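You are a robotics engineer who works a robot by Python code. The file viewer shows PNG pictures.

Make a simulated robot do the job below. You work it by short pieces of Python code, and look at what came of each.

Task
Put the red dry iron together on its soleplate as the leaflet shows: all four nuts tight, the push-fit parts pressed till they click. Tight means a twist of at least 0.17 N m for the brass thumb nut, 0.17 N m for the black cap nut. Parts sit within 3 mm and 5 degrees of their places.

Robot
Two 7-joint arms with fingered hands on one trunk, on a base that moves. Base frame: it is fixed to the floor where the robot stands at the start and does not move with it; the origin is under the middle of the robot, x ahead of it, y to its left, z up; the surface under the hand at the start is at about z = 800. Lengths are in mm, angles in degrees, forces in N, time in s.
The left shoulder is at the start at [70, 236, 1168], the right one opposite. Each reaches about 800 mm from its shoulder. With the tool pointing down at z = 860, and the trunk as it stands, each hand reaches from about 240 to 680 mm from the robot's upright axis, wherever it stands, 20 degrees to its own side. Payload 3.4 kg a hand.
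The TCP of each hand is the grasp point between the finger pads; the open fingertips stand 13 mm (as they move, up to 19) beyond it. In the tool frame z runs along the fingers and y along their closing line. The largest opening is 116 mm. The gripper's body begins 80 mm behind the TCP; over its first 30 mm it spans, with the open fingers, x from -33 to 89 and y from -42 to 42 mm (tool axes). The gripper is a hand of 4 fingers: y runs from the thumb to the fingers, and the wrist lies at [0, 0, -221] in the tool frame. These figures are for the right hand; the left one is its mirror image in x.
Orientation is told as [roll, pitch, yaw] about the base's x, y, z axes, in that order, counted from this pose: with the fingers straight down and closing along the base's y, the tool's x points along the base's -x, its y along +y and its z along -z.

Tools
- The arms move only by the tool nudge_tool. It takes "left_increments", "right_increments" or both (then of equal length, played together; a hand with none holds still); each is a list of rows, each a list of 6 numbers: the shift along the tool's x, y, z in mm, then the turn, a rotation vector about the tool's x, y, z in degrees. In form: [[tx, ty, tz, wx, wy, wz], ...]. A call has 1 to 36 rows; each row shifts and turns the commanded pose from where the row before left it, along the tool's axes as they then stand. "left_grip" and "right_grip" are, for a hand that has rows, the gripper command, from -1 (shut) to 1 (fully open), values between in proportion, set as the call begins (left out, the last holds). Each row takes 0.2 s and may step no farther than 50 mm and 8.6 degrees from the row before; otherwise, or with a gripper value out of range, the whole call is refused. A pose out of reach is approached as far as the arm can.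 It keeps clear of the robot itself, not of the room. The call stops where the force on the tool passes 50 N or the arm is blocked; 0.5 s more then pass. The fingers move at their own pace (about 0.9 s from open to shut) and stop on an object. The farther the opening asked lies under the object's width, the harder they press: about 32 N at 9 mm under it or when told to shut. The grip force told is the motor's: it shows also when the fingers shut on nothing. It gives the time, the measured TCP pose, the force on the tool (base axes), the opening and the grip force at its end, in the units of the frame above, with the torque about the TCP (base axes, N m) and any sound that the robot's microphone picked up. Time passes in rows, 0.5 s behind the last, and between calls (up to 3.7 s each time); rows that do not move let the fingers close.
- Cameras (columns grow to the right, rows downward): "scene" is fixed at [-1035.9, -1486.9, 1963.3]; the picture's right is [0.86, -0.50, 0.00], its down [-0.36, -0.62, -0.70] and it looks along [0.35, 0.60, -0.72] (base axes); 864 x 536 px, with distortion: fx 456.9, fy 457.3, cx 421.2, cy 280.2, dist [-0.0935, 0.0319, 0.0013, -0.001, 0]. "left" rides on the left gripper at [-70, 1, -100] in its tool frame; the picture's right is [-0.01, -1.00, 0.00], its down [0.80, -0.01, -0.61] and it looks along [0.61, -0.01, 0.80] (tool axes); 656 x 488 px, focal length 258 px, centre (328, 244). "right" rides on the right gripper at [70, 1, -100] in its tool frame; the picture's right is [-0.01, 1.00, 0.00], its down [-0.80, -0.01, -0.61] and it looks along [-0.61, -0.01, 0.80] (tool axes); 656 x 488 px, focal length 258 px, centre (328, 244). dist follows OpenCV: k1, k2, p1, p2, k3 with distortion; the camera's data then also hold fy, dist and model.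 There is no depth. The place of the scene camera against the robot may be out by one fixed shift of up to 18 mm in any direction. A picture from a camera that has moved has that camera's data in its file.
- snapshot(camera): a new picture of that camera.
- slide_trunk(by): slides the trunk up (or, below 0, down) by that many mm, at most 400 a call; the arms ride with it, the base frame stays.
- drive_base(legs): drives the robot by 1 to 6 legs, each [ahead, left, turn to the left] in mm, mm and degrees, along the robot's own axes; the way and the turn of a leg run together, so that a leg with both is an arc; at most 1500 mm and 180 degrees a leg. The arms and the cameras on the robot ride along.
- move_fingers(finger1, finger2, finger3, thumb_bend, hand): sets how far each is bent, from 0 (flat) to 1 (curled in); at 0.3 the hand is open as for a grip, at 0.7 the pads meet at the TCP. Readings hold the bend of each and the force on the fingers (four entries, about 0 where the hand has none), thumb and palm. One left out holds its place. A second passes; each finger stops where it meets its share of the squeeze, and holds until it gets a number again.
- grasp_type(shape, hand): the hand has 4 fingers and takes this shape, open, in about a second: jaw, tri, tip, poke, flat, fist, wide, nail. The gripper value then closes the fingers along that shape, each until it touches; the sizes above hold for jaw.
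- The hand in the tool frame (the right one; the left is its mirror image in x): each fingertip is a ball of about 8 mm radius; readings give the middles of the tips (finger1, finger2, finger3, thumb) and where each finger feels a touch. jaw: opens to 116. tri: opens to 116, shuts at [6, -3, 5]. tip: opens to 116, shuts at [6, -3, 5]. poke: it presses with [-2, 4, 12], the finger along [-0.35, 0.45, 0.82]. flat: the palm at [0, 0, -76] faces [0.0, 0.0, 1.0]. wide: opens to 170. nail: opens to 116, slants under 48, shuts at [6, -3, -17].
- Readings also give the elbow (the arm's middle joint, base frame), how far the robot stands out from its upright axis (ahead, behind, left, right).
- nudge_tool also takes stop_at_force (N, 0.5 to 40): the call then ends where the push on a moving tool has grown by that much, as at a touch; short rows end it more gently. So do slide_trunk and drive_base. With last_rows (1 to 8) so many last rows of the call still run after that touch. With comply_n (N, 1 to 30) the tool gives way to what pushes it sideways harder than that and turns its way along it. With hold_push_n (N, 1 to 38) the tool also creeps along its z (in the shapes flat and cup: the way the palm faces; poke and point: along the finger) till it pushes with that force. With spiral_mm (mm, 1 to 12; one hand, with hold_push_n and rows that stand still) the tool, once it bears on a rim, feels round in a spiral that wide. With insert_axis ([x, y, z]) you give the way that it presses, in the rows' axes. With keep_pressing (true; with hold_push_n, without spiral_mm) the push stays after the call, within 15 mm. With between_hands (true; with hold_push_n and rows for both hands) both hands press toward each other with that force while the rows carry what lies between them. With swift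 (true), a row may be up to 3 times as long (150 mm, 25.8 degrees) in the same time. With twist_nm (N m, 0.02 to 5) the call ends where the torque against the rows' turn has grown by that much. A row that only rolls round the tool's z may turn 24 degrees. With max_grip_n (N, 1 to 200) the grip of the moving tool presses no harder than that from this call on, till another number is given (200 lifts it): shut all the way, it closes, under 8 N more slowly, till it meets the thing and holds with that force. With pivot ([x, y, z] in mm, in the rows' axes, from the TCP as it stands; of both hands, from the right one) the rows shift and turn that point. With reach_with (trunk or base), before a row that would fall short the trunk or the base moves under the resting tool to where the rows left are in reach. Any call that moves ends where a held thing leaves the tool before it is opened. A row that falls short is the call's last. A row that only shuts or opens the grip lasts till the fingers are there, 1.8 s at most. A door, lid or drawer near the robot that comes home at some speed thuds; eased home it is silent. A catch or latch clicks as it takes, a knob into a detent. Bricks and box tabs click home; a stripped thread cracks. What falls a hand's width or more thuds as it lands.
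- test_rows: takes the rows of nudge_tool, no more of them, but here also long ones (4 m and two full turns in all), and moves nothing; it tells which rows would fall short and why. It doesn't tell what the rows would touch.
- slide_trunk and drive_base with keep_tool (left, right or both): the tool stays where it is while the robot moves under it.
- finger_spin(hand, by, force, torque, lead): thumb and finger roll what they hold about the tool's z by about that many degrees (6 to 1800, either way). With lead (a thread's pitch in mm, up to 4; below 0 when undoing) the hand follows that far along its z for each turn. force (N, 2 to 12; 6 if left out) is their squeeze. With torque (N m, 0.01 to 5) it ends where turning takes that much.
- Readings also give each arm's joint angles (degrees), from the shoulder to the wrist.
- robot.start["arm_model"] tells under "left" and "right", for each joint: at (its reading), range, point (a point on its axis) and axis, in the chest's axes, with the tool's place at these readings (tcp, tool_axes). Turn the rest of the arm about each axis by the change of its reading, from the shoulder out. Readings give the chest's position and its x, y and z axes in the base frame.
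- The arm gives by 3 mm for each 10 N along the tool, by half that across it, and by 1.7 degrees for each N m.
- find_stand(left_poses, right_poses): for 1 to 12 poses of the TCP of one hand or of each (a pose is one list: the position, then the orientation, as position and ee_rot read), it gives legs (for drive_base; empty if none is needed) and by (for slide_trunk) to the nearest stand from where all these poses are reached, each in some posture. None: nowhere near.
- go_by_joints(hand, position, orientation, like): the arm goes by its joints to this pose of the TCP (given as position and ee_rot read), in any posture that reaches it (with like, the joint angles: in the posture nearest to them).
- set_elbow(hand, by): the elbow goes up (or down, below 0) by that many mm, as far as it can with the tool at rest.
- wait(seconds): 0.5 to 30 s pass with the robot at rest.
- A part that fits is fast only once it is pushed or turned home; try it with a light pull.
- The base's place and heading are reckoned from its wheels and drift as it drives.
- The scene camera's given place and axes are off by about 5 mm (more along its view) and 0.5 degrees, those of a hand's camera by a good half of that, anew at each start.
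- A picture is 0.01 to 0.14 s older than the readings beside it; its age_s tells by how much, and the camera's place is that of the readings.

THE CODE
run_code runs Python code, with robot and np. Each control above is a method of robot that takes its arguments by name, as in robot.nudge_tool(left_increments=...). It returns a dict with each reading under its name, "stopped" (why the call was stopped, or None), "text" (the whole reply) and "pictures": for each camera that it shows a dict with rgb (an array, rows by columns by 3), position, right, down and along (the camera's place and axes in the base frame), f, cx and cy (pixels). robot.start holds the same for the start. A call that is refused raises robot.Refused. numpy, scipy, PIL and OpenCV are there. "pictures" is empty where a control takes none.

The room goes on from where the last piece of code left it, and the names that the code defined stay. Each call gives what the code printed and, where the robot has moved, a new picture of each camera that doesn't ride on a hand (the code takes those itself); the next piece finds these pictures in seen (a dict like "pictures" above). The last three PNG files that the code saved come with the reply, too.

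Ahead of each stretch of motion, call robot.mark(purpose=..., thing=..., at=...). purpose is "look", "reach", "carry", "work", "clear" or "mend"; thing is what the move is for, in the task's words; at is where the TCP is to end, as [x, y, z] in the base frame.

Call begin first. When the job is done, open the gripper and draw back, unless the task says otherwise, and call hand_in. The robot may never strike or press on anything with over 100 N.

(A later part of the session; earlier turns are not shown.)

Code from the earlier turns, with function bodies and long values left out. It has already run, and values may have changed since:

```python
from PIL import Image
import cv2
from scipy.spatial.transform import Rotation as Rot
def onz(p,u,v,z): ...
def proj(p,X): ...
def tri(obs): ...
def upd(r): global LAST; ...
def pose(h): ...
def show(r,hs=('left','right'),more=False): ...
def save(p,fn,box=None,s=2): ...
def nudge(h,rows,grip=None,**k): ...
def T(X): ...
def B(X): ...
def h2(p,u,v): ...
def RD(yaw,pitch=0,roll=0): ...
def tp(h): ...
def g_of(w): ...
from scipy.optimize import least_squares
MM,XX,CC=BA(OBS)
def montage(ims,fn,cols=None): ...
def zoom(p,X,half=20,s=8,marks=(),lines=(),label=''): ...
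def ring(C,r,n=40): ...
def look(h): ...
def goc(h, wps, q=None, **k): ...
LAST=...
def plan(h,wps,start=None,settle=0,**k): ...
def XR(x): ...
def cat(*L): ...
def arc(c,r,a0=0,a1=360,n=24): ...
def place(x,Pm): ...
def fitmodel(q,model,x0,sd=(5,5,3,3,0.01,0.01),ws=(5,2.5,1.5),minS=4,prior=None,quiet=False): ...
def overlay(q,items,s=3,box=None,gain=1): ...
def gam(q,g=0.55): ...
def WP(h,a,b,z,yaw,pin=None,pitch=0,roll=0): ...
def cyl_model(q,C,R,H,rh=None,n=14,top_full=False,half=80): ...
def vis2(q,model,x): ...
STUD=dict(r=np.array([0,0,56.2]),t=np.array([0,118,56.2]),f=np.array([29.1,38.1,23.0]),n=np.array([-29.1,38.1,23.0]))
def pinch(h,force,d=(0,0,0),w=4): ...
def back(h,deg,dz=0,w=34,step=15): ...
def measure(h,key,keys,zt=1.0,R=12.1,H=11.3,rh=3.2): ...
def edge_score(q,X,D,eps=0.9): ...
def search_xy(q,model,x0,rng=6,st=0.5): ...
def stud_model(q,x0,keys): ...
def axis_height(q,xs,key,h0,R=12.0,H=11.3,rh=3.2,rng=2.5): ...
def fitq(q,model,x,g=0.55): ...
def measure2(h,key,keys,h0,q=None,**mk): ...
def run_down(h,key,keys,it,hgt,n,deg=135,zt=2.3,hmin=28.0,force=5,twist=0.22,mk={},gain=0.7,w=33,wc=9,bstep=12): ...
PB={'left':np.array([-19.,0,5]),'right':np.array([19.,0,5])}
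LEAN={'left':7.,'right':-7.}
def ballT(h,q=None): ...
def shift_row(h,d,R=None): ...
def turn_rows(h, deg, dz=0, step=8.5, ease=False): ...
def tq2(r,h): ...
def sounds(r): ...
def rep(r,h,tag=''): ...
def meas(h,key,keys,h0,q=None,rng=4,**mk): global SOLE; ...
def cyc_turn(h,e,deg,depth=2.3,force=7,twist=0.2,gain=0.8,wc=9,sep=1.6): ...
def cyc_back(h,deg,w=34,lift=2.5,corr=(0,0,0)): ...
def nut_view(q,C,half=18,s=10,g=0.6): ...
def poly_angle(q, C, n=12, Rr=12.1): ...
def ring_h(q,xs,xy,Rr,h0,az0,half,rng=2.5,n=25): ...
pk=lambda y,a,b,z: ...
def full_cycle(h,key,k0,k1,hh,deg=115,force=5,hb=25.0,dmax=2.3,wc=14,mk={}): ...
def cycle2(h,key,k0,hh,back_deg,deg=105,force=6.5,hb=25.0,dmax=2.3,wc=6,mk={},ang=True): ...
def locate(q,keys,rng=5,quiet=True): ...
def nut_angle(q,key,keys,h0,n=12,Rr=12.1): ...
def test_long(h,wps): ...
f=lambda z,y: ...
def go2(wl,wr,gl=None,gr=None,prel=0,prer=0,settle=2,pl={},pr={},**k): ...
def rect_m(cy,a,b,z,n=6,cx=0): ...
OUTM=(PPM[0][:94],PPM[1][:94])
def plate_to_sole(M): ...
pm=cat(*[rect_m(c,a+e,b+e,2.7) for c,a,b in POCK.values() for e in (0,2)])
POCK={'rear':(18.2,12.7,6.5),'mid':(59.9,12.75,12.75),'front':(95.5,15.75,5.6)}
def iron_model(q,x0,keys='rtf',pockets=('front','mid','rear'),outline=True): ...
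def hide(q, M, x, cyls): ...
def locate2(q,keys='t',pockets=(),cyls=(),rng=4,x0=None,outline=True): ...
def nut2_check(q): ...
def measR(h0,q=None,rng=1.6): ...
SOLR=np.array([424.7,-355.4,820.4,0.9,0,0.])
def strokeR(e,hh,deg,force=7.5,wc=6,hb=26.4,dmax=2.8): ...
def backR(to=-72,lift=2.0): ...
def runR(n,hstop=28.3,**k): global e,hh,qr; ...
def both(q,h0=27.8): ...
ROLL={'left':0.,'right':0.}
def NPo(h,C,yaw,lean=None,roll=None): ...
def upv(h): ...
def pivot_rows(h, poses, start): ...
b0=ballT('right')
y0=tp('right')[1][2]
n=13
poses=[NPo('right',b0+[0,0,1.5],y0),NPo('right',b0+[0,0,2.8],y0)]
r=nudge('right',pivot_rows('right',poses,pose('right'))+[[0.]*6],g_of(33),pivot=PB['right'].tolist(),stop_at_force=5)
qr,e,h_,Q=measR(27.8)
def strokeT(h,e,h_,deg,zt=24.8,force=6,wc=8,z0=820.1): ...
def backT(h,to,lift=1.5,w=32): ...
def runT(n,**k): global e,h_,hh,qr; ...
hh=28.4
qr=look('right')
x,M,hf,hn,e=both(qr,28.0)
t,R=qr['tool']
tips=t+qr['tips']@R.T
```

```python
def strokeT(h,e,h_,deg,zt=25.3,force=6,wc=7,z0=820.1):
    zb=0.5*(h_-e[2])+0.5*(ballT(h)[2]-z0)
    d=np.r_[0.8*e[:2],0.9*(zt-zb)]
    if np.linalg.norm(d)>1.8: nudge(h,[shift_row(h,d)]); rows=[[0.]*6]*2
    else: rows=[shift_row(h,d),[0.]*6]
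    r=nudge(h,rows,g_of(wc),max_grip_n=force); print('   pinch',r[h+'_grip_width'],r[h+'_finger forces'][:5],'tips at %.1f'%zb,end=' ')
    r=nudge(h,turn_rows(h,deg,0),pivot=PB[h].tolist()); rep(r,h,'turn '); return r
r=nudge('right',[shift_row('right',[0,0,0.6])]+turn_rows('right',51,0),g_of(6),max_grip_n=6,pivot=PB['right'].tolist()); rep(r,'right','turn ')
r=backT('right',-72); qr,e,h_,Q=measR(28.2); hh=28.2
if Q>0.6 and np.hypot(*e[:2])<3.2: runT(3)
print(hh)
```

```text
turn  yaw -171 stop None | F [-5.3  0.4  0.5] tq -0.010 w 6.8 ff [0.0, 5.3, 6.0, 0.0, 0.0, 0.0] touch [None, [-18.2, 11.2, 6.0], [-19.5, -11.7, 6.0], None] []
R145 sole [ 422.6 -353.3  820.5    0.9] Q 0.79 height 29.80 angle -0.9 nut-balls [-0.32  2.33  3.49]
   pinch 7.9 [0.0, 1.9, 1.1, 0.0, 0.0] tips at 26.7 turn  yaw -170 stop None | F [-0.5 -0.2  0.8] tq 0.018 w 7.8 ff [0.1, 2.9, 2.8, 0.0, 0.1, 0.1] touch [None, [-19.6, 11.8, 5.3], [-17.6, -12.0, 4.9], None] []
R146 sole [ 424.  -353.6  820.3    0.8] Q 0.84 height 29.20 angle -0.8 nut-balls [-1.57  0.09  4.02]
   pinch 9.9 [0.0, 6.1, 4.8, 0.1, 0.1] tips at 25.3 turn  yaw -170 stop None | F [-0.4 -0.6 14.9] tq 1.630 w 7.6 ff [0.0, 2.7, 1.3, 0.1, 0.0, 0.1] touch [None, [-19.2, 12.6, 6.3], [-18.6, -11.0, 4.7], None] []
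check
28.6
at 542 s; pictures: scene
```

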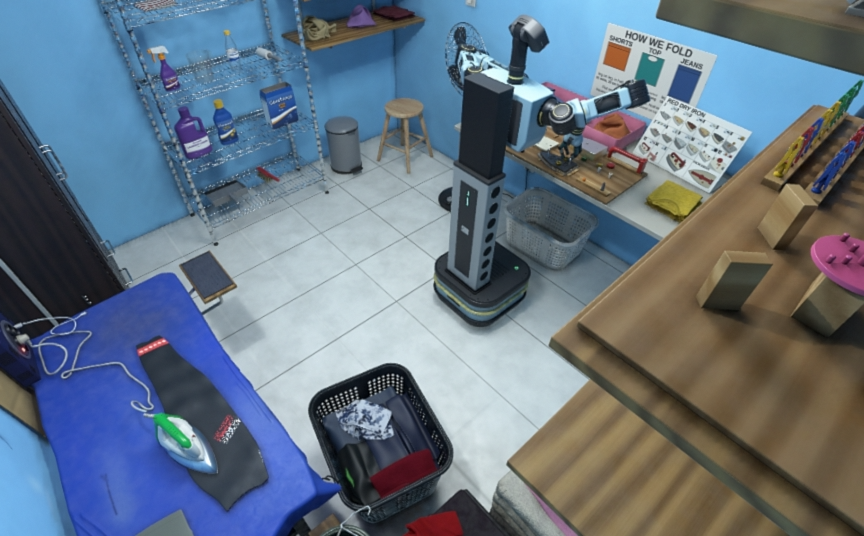

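```python
print(LAST['text'])
r=upd(robot.wait(seconds=0.5)); rep(r,'right'); print(r['right_torque'],r.get('right_mean force'))
qr=look('right'); x,M,hf,hn,e=both(qr,28.0)
Image.fromarray(overlay(gam(qr,0.6),[place(x,M[0]),ring(qr['C'],12)],s=4,box=(100,100,500,380))).save('a.png')
ims=[]
for n in ['R128','R136','R143','R145','R146']:
    qq=CC[n]; ims.append(zoom(gam(qq,0.6),qq['C'],half=36,s=5,lines=[ring(qq['C'],12)],label=n))
montage(ims,'b.png')
```

```text
clock: 541.9
left_position: [378.6, 68.0, 907.6]
left_ee_rot: [-0.2, 7.0, -37.4]
left_force: [0.3, 0.7, -0.1]
left_torque: [0.0, -0.01, 0.02]
left_grip_width: 37.6
left_finger_force: 0.1
left_shape: tip
left_bend: [0.57, 0.57, 0.57, 0.57]
left_finger forces: [0.1, 0.0, 0.1, 0.1, 0.0, 0.0]
left_fingertips: [[-18.8, 26.9, 3.5], [19.5, 27.5, 5.5], [18.7, -27.2, 4.5], [-19.4, -26.7, 4.8]]
left_joint angles: [94.3, 60.1, -103.6, 144.1, -92.6, 87.9, -53.4]
left_elbow: [289.6, 335.6, 1171.3]
right_position: [517.5, -227.6, 854.2]
right_ee_rot: [-5.5, 6.8, -160.4]
right_force: [-0.3, -0.7, 14.9]
right_torque: [-0.21, 0.36, 1.64]
right_grip_width: 7.6
right_finger_force: 0.0
right_shape: jaw
right_bend: [0.68, 0.64, 0.65, 0.67]
right_finger forces: [0.0, 2.7, 1.3, 0.1, 0.0, 0.1]
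right_fingertips: [[19.1, 11.2, 5.0], [-19.2, 15.9, 5.5], [-19.1, -15.6, 5.9], [17.4, -11.0, 3.6]]
right_touch: [-, [-19.2, 12.6, 6.3], [-18.6, -11.0, 4.7], -]
right_joint angles: [-58.9, 142.4, 38.4, 131.9, 81.8, -44.2, 168.2]
right_elbow: [481.5, -493.6, 1263.9]
right joints allow a turn about the tool's z of: [0.0, -340.0]
trunk travel left (down, up): [-672.0, 268.0]
robot x, y, heading: [143.5, -161.1, 9.8]
stands out: [440.0, 263.0, 525.0, 463.0]
chest position: [144.1, -157.4, 1165.1]
chest axes: [[0.9851, 0.1718, -0.0019], [-0.1718, 0.9851, -0.0005], [0.0018, 0.0008, 1.0]]
 yaw -171 stop None | F [4.7 1.8 2.5] tq 0.061 w 7.6 ff [0.0, 2.6, 0.6, 0.0, 0.0, 0.1] touch [None, [-18.5, 13.4, 5.7], [-18.0, -10.7, 6.7], None] []
[-0.26, 0.28, 0.04] [4.84, 0.68, 5.03]
R147 tool(T) [ 470.23 -312.66  853.72] [  -5.41    7.   -170.8 ] read [ 472.2 -312.   853.9]
R147 [ 422.  -354.4  819.7    0.6] Q 0.59 far 26.95 near 27.60 nut-balls [-1.47 -0.85  0.21]
at 544 s; pictures: scene, a.png, b.png
```

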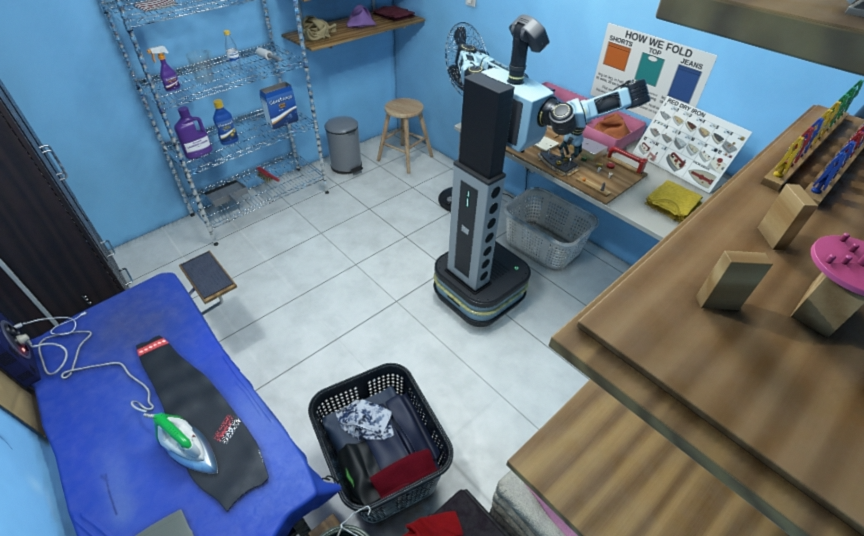

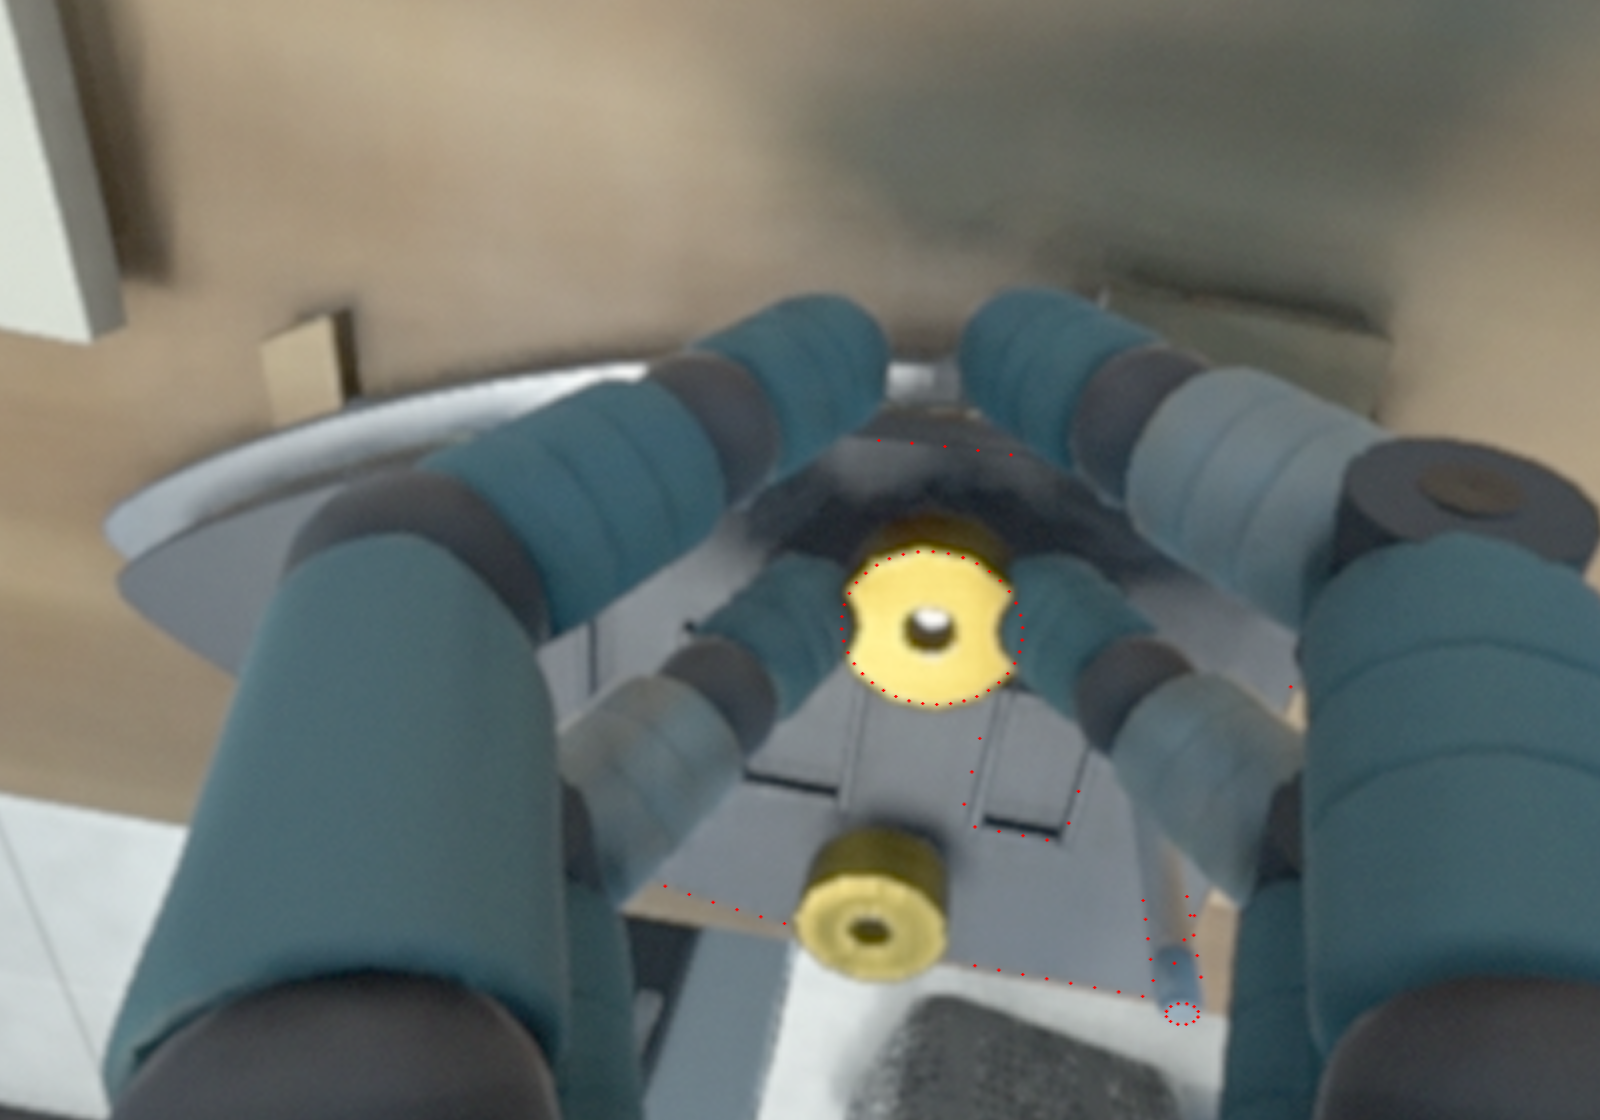

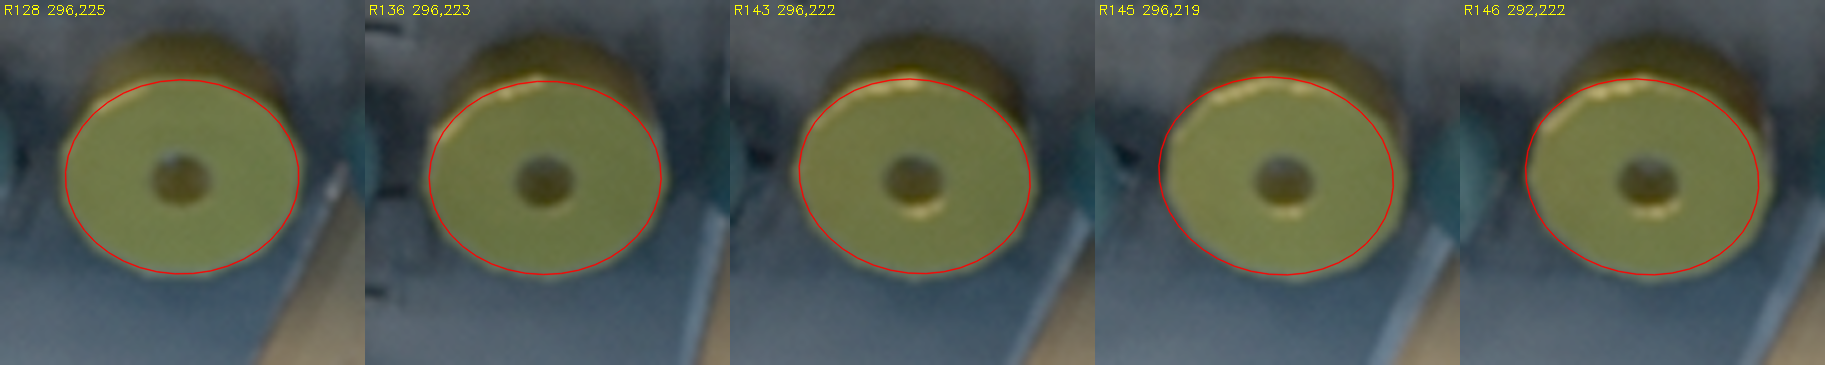

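```python
def measN(h,hh,c0,z0=820.1,Rr=12.1,H=11.7,rh=3.2,q=None):
    import io,contextlib
    with contextlib.redirect_stdout(io.StringIO()):
        if q is None: q=look(h)
    dz=ballT(h,q)[2]-ballT(h)[2]
    C=B([c0[0],c0[1],z0+hh+0.5*dz]); M=cyl_model(q,C,Rr,H,rh,n=18,top_full=True); x0=np.r_[T(C),0,0,0]; M=vis2(q,M,x0); G=gam(q)
    x=search_xy(G,M,x0,5,0.3); x=fitmodel(G,M,x,sd=(3,3,0.05,.01,.01,.01),ws=(1.5,1.5),minS=1.5,quiet=True)
    Q=fitq(q,M,x); e=x[:3]-ballT(h,q); q['C']=B(x[:3]); print(q['name'],'nut at',x[:3].round(1),'Q %.2f nut-balls'%Q,e.round(2)); return q,e,Q
def strokeT(h,e,h_,deg,zt=25.3,force=5.5,z0=820.1):
    zb=h_-e[2]
    d=np.r_[0.75*e[:2],0.85*(zt-zb)]
    if np.linalg.norm(d)>1.8: nudge(h,[shift_row(h,d)]); rows=[[0.]*6]*2
    else: rows=[shift_row(h,d),[0.]*6]
    r=nudge(h,rows,-1,max_grip_n=force); print('   pinch',r[h+'_grip_width'],r[h+'_finger forces'][:5],'tips at %.1f'%zb,end=' ')
    r=nudge(h,turn_rows(h,deg,0),pivot=PB[h].tolist()); rep(r,h,'turn '); return r
def runT(n,dh=0.19,**k):
    global hh,e,qr
    for i in range(n):
        r=backT('right',-72); qr,e,Q=measN('right',hh,(452.5,-316))
        if r['stopped'] or Q<0.5 or np.hypot(*e[:2])>3.2: print('check2'); return
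        r=strokeT('right',e,hh,165+tp('right')[1][2],**k); hh-=dh
        qq=look('right'); both(qq,hh)
        if tq2(r,'right')>0.08 or np.linalg.norm(r['right_force'])>6: print('check'); return
hh=27.8; runT(3); print(hh)
```

```text
R148 nut at [ 452.7 -315.7  847.9] Q 0.61 nut-balls [ 1.18 -1.9   1.98]
   pinch 12.0 [0.1, 0.4, 0.1, 0.1, 0.1] tips at 25.8 turn  yaw -165 stop None | F [ 0.9  0.1 -1.2] tq 0.049 w 4.6 ff [0.0, 5.0, 4.3, 0.1, 0.1, 0.0] touch [None, [-19.9, 12.0, 5.5], [-18.4, -10.8, 4.6], None] []
R149 tool(T) [ 469.09 -312.8   851.85] [  -5.54    7.11 -164.89] read [ 470.5 -311.5  853.2]
R149 [ 421.8 -356.1  818.9   -0. ] Q 0.69 far 27.11 near 27.60 nut-balls [-0.4  -0.95  1.45]
R150 nut at [ 453.  -318.6  847.7] Q 0.56 nut-balls [ 0.91 -3.09  1.02]
check2
27.61
at 556 s; pictures: scene
```

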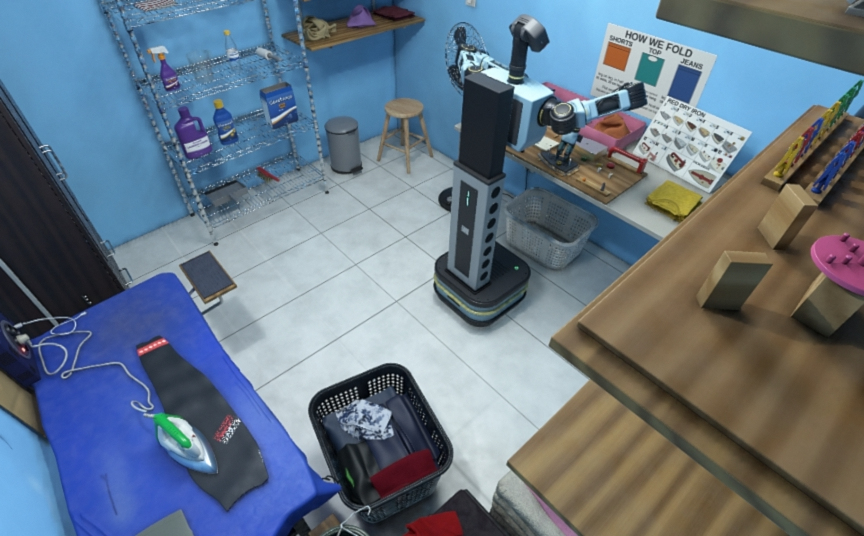

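```python
def locT(q,x0,h0):
    # front stud, its hole, front pocket and the nut: no outline
    c,a,b=POCK['front']; M=cat(stud_model(q,x0,'t'),plate_to_sole(arc([0,118,0],3.9,n=12)),plate_to_sole(rect_m(c,a+1,b+1,2.7,5)))
    G=gam(q); x=search_xy(G,stud_model(q,x0,'t'),x0,4,0.3); return fitmodel(G,cat(stud_model(q,x0,'t')),x,sd=(3,3,0.3,.01,.01,.01),ws=(1.5,1.5),minS=1.5,quiet=True)
ims=[]
for n in ['R128','R136','R143','R145','R146','R148','R150']:
    qq=CC[n]; x=locT(qq,SOLR,28); S=T(place(x,STUD['f']*[1,1,0])); hh_=axis_height(qq,x,'f',28.5,H=11.7,rng=3); print(n,x[:3].round(1),S.round(1),round(hh_,2),(S-ballT('right',qq)).round(1))
Image.fromarray(overlay(gam(qr,0.6),[ring(qr['C'],12),place(x,stud_model(qr,x,'t')[0]),place(x,plate_to_sole(OUTM)[0]),place(x,plate_to_sole(pm)[0])],s=4,box=(180,0,420,310))).save('a.png')
```

```text
R128 [ 425.  -355.6  820.4] [ 453.5 -317.   820.4] 31.5 [  1.2  -0.3 -27. ]
R136 [ 425.  -355.8  820.5] [ 453.5 -317.2  820.5] 29.55 [ -0.2  -0.8 -26.8]
R143 [ 424.7 -353.7  820.7] [ 453.2 -315.1  820.7] 29.4 [  1.3   0.1 -27.1]
R145 [ 423.9 -354.4  820.6] [ 452.4 -315.9  820.6] 27.55 [  1.    1.2 -26.2]
R146 [ 425.  -354.   820.6] [ 453.5 -315.4  820.6] 28.2 [ -0.7  -0.2 -24.9]
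R148 [ 424.  -353.3  820.6] [ 452.5 -314.7  820.6] 27.85 [  1.   -1.  -25.3]
R150 [ 424.6 -355.4  820.5] [ 453.1 -316.8  820.5] 29.1 [  1.   -1.3 -26.2]
at 556 s; pictures: a.png
```

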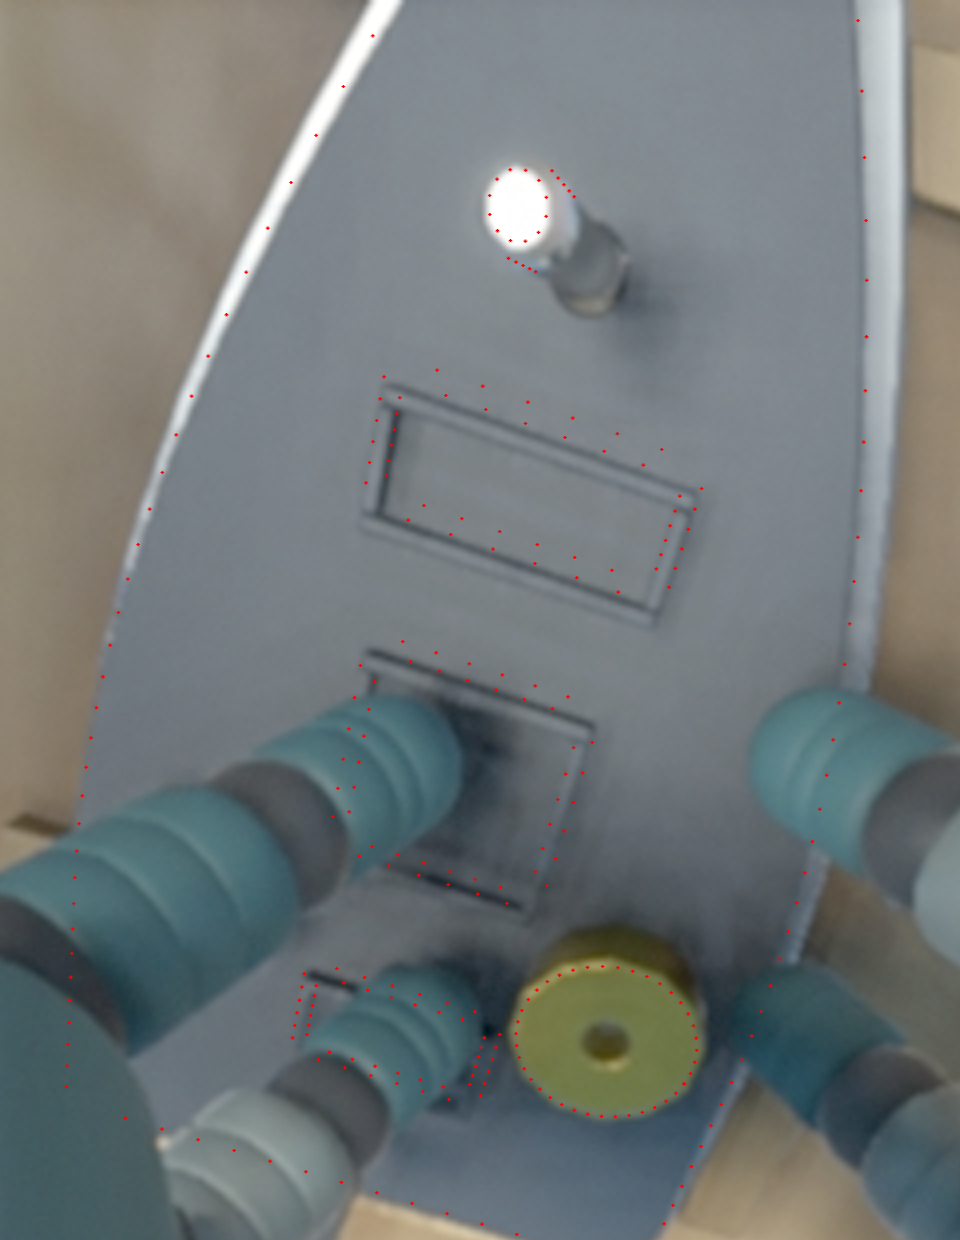

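```python
def corners(k,z=2.7,e=2):
    c,a,b=POCK[k]; a+=e; b+=e; return plate_to_sole((np.array([[-a,c+b,z],[a,c+b,z],[a,c-b,z],[-a,c-b,z]]),np.zeros((4,3))))[0]
# check the corner model in a sharp left picture first
qq=CC['L102']; xs=locate(qq,'rft',rng=4)
obs=dict(front=[(185,533),(75,77),(286,110),(340,549)],mid=[(468,549),(450,196),(792,259),(735,592)])
for k in obs:
    for X,(u,v) in zip(corners(k),obs[k]):
        Y=onz(qq,u/4+130-0.375,v/4-0.375,place(xs,X)[2]); print(k,X.round(1),(XR(xs)[1].T@(Y-XR(xs)[0])).round(1))
P3=np.vstack([corners('front'),corners('mid')[:3],corners('rear')[:1],[STUD['t']]])
uv=np.array([(385,381),(698,492),(657,625),(362,525),(369,648),(596,723),(528,922),(306,969),(517,208)])/4+[180-0.375,-0.375]
def f_(x): return np.r_[((proj(qr,place(x,P3))-uv)/0.5).ravel(),x[4:]/0.35]
x=least_squares(f_,SOLR).x; print(x.round(2),(proj(qr,place(x,P3))-uv).round(1).tolist())
p,Q_=XR(x); print('balls in sole frame',(Q_.T@(B(ballT('right',qr))-p)).round(2))
for h0 in (27,28,29,30): print(h0,((proj(qr,place(x,STUD['f']*[1,1,0]+[0,0,h0]))-[180-0.375,-0.375])*4).round(0))
```

```text
front [-17.3 103.8  16.5] [-17.7 103.4  16.5]
front [ 18.2 103.8  16.5] [ 17.8 103.5  16.5]
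front [18.3 88.6 16.5] [18.4 87.6 16.5]
front [-17.2  88.6  16.5] [-16.7  88.1  16.5]
mid [-14.2  75.3  16.5] [-14.5  75.1  16.5]
mid [15.3 75.4 16.5] [15.  75.1 16.5]
mid [15.3 45.9 16.5] [15.5 46.5 16.5]
mid [-14.2  45.8  16.5] [-14.4  47.6  16.5]
[ 424.76 -357.66  822.      0.97   -1.92   -0.49] [[0.7, -1.2], [0.6, -1.5], [-0.4, -0.4], [-0.1, -0.5], [-1.0, -0.8], [0.3, -0.2], [1.3, 1.1], [-0.8, 0.8], [-0.4, 2.0]]
balls in sole frame [28.28 40.87 25.85]
27 [ 606. 1043.]
28 [ 605. 1047.]
29 [ 604. 1051.]
30 [ 603. 1056.]
at 556 s; pictures: none, as the robot has not moved
```

```python
def measR2(hh,q=None):
    q,e1,Q=measN('right',hh,(452.5,-316),Rr=12.3,q=q)
    x=locT(q,SOLR,hh); e2=T(place(x,STUD['f']*[1,1,0]))-ballT('right',q); e=np.r_[0.5*(e1[:2]+e2[:2]),e1[2]]
    print('   stud says',e2[:2].round(1),'sole',x[:2].round(1)); return q,e,Q
def tip_gap(q,C):
    # how far the stud's bright tip lies from the middle of the bore, in the picture
    u,v=proj(q,C); im=cv2.getRectSubPix(q['rgb'],(41,41),(float(u),float(v))); return cv2.resize(im,None,fx=6,fy=6,interpolation=cv2.INTER_CUBIC)
BORE=[]
def runT(n,dh=0.19,first=False,**k):
    global hh,e,qr
    for i in range(n):
        if not(first and i==0):
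            r=backT('right',-72)
            if r['stopped']: print('check2'); return
        qr,e,Q=measR2(hh,qr if first and i==0 else None)
        if Q<0.4 or np.hypot(*e[:2])>3.2: print('check2'); return
        r=strokeT('right',e,hh,165+tp('right')[1][2],**k); hh-=dh
        qq,_,_=measN('right',hh,(452,-316),Rr=12.3); BORE.append(tip_gap(qq,qq['C']))
        if tq2(r,'right')>0.08 or np.linalg.norm(r['right_force'])>6: print('check'); return
hh=27.8; runT(4,first=True); print(hh); montage(BORE,'a.png')
```

```text
R150 nut at [ 453.1 -318.5  847.9] Q 0.62 nut-balls [ 0.95 -3.02  1.19]
   stud says [ 1.  -1.3] sole [ 424.6 -355.4]
   pinch 0.7 [0.1, 2.9, 4.1, 0.1, 0.0] tips at 26.6 turn  yaw -165 stop None | F [-13.8  -2.3   2.6] tq 0.060 w 0.2 ff [0.0, 4.3, 10.4, 0.0, 0.0, 0.0] touch [None, [-14.8, 10.1, 9.5], [-16.9, -10.9, 3.9], None] []
R151 nut at [ 451.6 -313.9  846.9] Q 0.75 nut-balls [7.36 4.39 1.61]
check
27.61
at 562 s; pictures: scene, a.png
```

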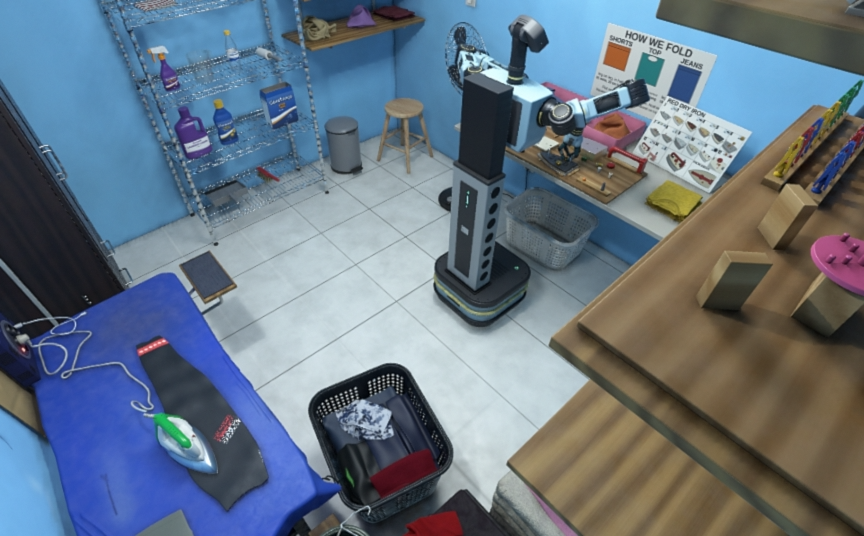

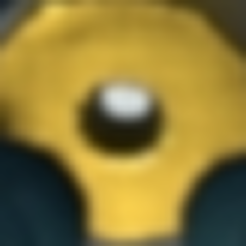

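```python
R111,R112,R114=CC['R111'],CC['R112'],CC['R114']
def tr(name,obs):
    X,res=tri([h2(CC[n],u,v) for n,u,v in obs]); print(name,T(X).round(1),np.abs(res).max().round(1)); return X
tr('sp1 top',[('R111',764,280),('R112',692,91),('R114',721,32)])
tr('sp2 top',[('R111',845,353),('R112',965,82),('R114',1111,20)])
Y=B([571,-423,820]); G_=B([558,-350,822])
montage([zoom(gam(CC[n],0.7),Y,half=42,s=7,label=n) for n in ('R111','R112','R114')]+[zoom(gam(CC[n],0.7),G_,half=42,s=7,label=n) for n in ('R138','L103','R112')],'a.png',3)
```

```text
sp1 top [ 528.4 -514.6  837. ] 3.0
sp2 top [ 527.4 -455.7  837.2] 1.9
at 562 s; pictures: a.png
```

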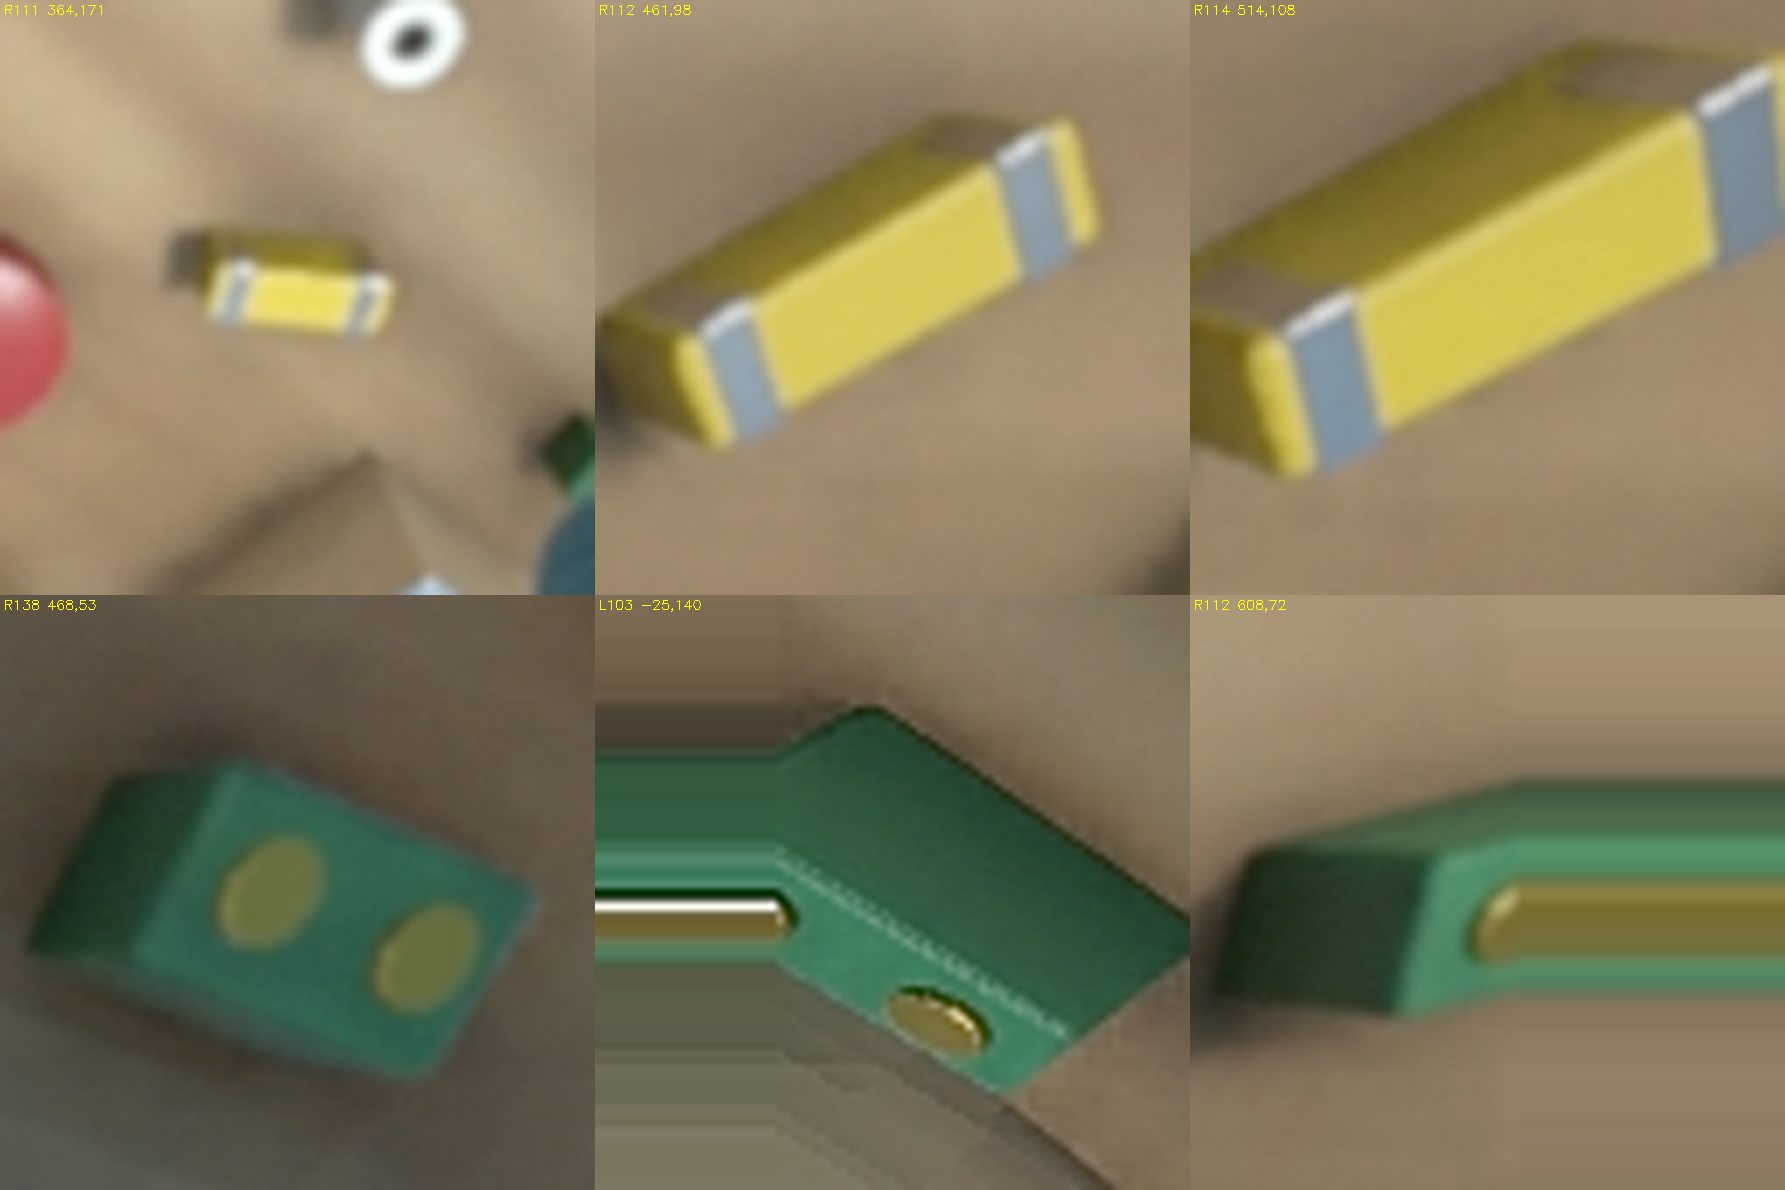

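```python
def zp(n,o,cell,u,v,s=7): return (CC[n],o[0]+(u-cell[0]+.5)/s-.5,o[1]+(v-cell[1]+.5)/s-.5)
a1=lambda u,v: zp('R111',(364,171),(0,0),u,v); a2=lambda u,v: zp('R112',(461,98),(595,0),u,v); a3=lambda u,v: zp('R114',(514,108),(1190,0),u,v)
for nm,o in dict(c1=[a1(222,258),a2(673,345),a3(1243,350)],c2=[a1(205,320),a2(716,452),a3(1288,484)],c3=[a1(394,276),a2(1072,115)],c4=[a1(378,336),a2(1103,237)],b1=[a1(208,228),a2(600,318)],b3=[a1(362,240),a2(940,113),a3(1580,38)]).items():
    X,res=tri(o); print(nm,T(X).round(1),np.abs(res).max().round(1))
g1=lambda u,v: zp('R138',(468,53),(0,595),u,v); g2=lambda u,v: zp('L103',(-25,140),(595,595),u,v); g3=lambda u,v: zp('R112',(608,72),(1190,595),u,v)
for nm,o in dict(screw=[g1(272,892),g2(940,1022)],cA=[g1(130,968),g2(1075,1040)],cAb=[g1(25,952),g2(1198,930)],cB=[g1(425,1083),g3(1432,856)],cC=[g1(541,895),g3(1400,1018)]).items():
    X,res=tri(o); print(nm,T(X).round(1),np.abs(res).max().round(1))
for u,v in [(130,968),(232,760),(541,895),(425,1083)]: print(T(onz(*g1(u,v),828.5)).round(1))
for nm,o in dict(cov_bot=[('R111',835,472),('R112',1107,330),('R114',1228,353)],cov_top=[('R111',852,509),('R112',1222,366)]).items(): tr(nm,o)
```

```text
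c1 [ 572.1 -444.7  829.6] 1.5
c2 [ 580.4 -439.8  831.3] 1.9
c3 [ 557.9 -412.1  817.8] 0.3
c4 [ 566.5 -407.9  821.4] 1.2
b1 [ 572.3 -445.1  818.3] 0.9
b3 [ 556.9 -422.4  818.1] 1.4
screw [ 553.7 -343.2  831. ] 1.8
cA [ 546.2 -339.2  830.6] 1.6
cAb [ 547.  -339.5  815.7] 0.5
cB [ 554.2 -363.   828.5] 2.5
cC [ 565.1 -359.6  829. ] 2.6
[ 547.1 -340.7  828.5]
[ 558.3 -337.   828.5]
[ 564.1 -359.9  828.5]
[ 553.  -363.1  828.5]
cov_bot [ 587.9 -375.4  805.7] 2.2
cov_top [ 591.2 -366.6  836.3] 0.1
at 562 s; pictures: none, as the robot has not moved
```

```python
robot.mark(purpose='clear',thing='second brass thumb nut',at=WP('right',580,-505,930,20,pin=PB['right'],pitch=20)[0].round(1).tolist())
r=nudge('right',[[0.]*6,shift_row('right',[0,0,1.5]),shift_row('right',[0,0,8]),shift_row('right',[0,0,16])],g_of(40),max_grip_n=7); rep(r,'right','up')
b0=ballT('right'); LEAN['left']=0.; ROLL['left']=0.
wr=[NPo('right',[b0[0]+3,b0[1],905],-160),NPo('right',[500,-370,935],-115,roll=0),NPo('right',[560,-470,935],-45,lean=14,roll=0),NPo('right',[578,-505,925],10,lean=20,roll=0)]
ROLL['right']=0.
wl=[NPo('left',[405,-40,910],-42,lean=6),NPo('left',[398,-260,910],5),NPo('left',[396.5,-317,900],20),NPo('left',[396.5,-317.3,862],20)]
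robot.mark(purpose='reach',thing='first brass thumb nut',at=wl[-1][0].round(1).tolist())
# the right hand turns by 175 degrees: plan it in two halves so the turn keeps its sense
ra=plan('right',wr[:2],ease=False,wmax=8,vmax=30); rb=plan('right',wr[2:],start=wr[1],ease=False,wmax=8); rr=ra+rb
ll=[[0.]*6]*5+plan('left',wl,nmin=len(rr)-5,blend=14); n=max(len(ll),len(rr))+2; print(len(ll),len(rr))
r=upd(robot.nudge_tool(left_increments=ll+[[0.]*6]*(n-len(ll)),right_increments=rr+[[0.]*6]*(n-len(rr)),left_grip=g_of(32))); show(r)
q=look('left'); SOLE=np.array([426.3,-355.2,820.3,0.85,0,0.]); xs=locate(q,'rt',rng=5); print(xs.round(2),axis_height(q,xs,'n',27.5),axis_height(q,xs,'f',27.5))
Image.fromarray(overlay(gam(q,0.6),[place(xs,stud_model(q,xs,'rt')[0]),ring(place(xs,STUD['n']*[1,1,0]+[0,0,27.6]),12),ring(place(xs,STUD['f']*[1,1,0]+[0,0,27.6]),12)],s=3,box=(0,0,560,300))).save('a.png')
```

```text
up yaw -165 stop None | F [-0.7 -0.1  0.4] tq 0.042 w 40.4 ff [0.1, 0.0, 0.1, 0.0, 0.0, 0.0] touch None []
23 23
t 571.9 stopped: None
  left pos [427.3, -255.6, 867.7] rot [0.0, -0.1, 29.7] F [0.0, 0.4, -0.4] T [0.03, 0.01, 0.0] w 30.2 gf 0.2
  right pos [638.6, -405.0, 935.9] rot [0.1, 19.7, 19.7] F [0.9, 0.8, -0.6] T [-0.03, 0.03, 0.03] w 40.4 gf 0.0
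  | left joints allow a turn about the tool's z of: [210.0, -130.0]
  | right joints allow a turn about the tool's z of: [250.0, -100.0]
L152 tool(T) [ 378.07 -323.39  866.35] [ 0.13 -0.25 19.94] read [ 377.6 -324.6  867.7]
[ 427.32 -352.25  819.9     1.3     0.     -0.  ] 27.89999999999999 29.349999999999984
at 572 s; pictures: scene, a.png
```

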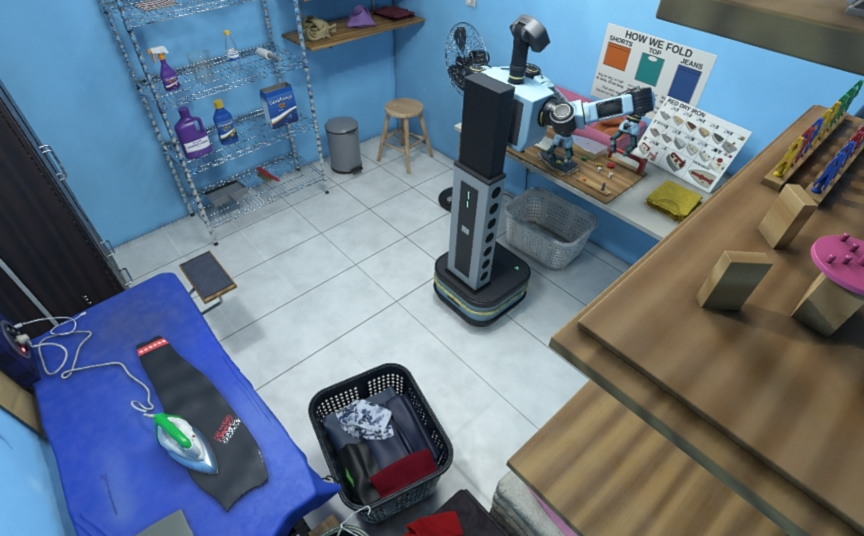

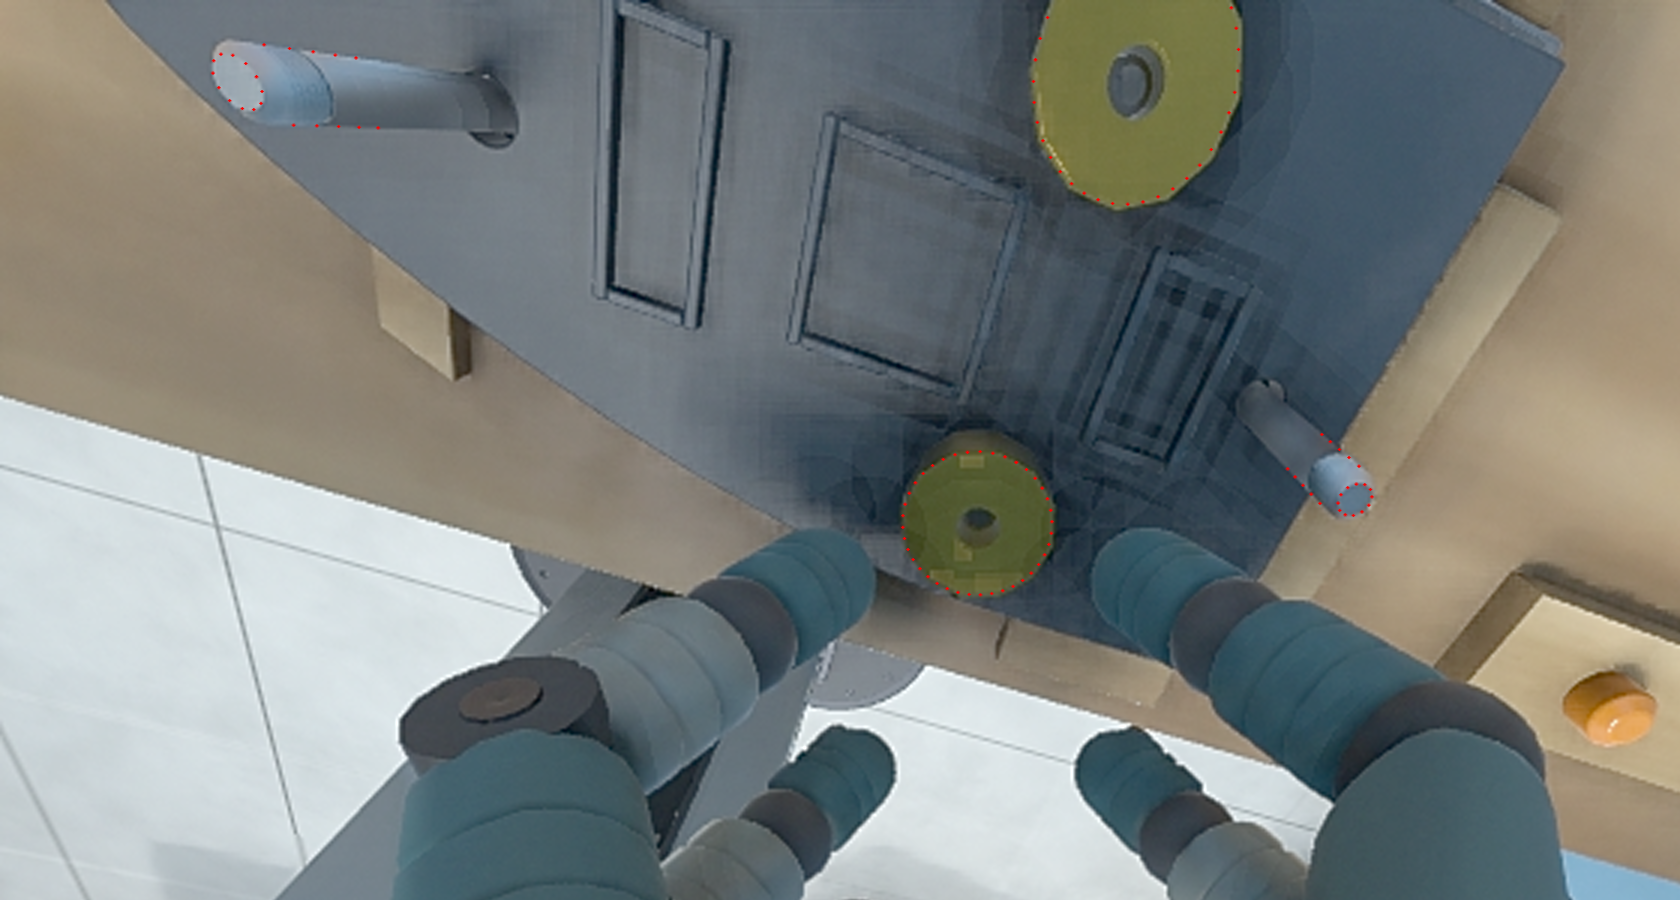

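```python
SOLE=np.array([427.3,-352.6,820.2,1.2,0,0.])
def measL(key,h0,keys='rt',q=None,rng=1.5):
    global SOLE
    import io,contextlib
    if q is None:
        with contextlib.redirect_stdout(io.StringIO()): q=look('left')
    xs=locate(q,keys,rng=4); Q=fitq(q,vis2(q,stud_model(q,xs,keys),xs),xs); h_=axis_height(q,xs,key,h0,H=11.7,rng=rng)
    C=T(place(xs,STUD[key]*[1,1,0])); e=C-ballT('left',q); q['xs']=xs; q['C']=B(C+[0,0,h_])
    print(q['name'],'sole',xs[:4].round(1),'Q %.2f height %.2f off'%(Q,h_),e[:2].round(2),'tips at %.1f'%-e[2])
    if Q>0.75: SOLE=np.r_[0.6*SOLE[:4]+0.4*xs[:4],0,0]
    return q,e,h_,Q
def strokeL(e,deg,zt=24.2,force=6,wc=9):
    h='left'; d=np.r_[0.75*e[:2],0.8*(zt+e[2])]
    if np.linalg.norm(d)>1.8: nudge(h,[shift_row(h,d)]); rows=[[0.]*6]*2
    else: rows=[shift_row(h,d),[0.]*6]
    r=nudge(h,rows,g_of(wc),max_grip_n=force); print('   pinch',r[h+'_grip_width'],r[h+'_finger forces'][:5],end=' ')
    r=nudge(h,turn_rows(h,deg,0),pivot=PB[h].tolist()); rep(r,h,'turn '); return r
C=T(place(xs,STUD['n']*[1,1,0]))
robot.mark(purpose='work',thing='first brass thumb nut',at=NPo('left',C+[0,0,24.2],-37)[0].round(1).tolist())
r=goc('left',[NPo('left',C+[0,-0.4,34],22),NPo('left',C+[0,-0.6,25.5],22.5)],q,pk=dict(vmax=8,blend=3,settle=1),stop_at_force=4); rep(r,'left')
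q,e,h_,Q=measL('n',27.8)
if not r['stopped']:
    for i in range(3):
        r=strokeL(e,60)
        if tq2(r,'left')>0.09 or np.linalg.norm(r['left_force'])>6: print('check'); break
        r=backT('left',22.5,lift=1.5,w=31); q,e,h_,Q=measL('n',h_-0.1)
        if r['stopped'] or Q<0.65 or np.hypot(*e[:2])>3: print('check2'); break
save(gam(q,0.6),'a.png',box=(0,0,560,300),s=3)
```

```text
yaw 22 stop None | F [-1.2  0.3 -0.2] tq 0.006 w 30.2 ff [0.0, 0.0, 0.0, 0.0, 0.0, 0.0] touch None []
L153 sole [ 428.1 -351.7  819.5    1.4] Q 0.98 height 28.10 off [-0.01  0.88] tips at 25.8
   pinch 18.0 [2.1, 0.1, 0.0, 0.1, 2.5] turn  yaw -37 stop None | F [-1.5  2.3 -0.4] tq 0.003 w 15.1 ff [4.5, 0.1, 0.1, 0.0, 3.3, 0.0] touch [[-18.8, 13.0, 4.2], None, None, [-18.5, -11.8, 3.8]] []
back  yaw -37 stop stopped in row 4 (left hand): the force on the tool changed by as much as was asked; the commanded pose now lies on the row's line, as far along as the tool got | F [ 1.  -0.5  1. ] tq 0.006 w 32.2 ff [1.1, 0.0, 0.1, 0.0, 0.0, 0.0] touch [[-20.2, 25.4, 13.6], None, None, None] []
L154 sole [ 427.3 -355.   819.6    0.7] Q 0.73 height 27.10 off [ 0.7  -1.02] tips at 27.1
check2
at 579 s; pictures: scene, a.png
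```

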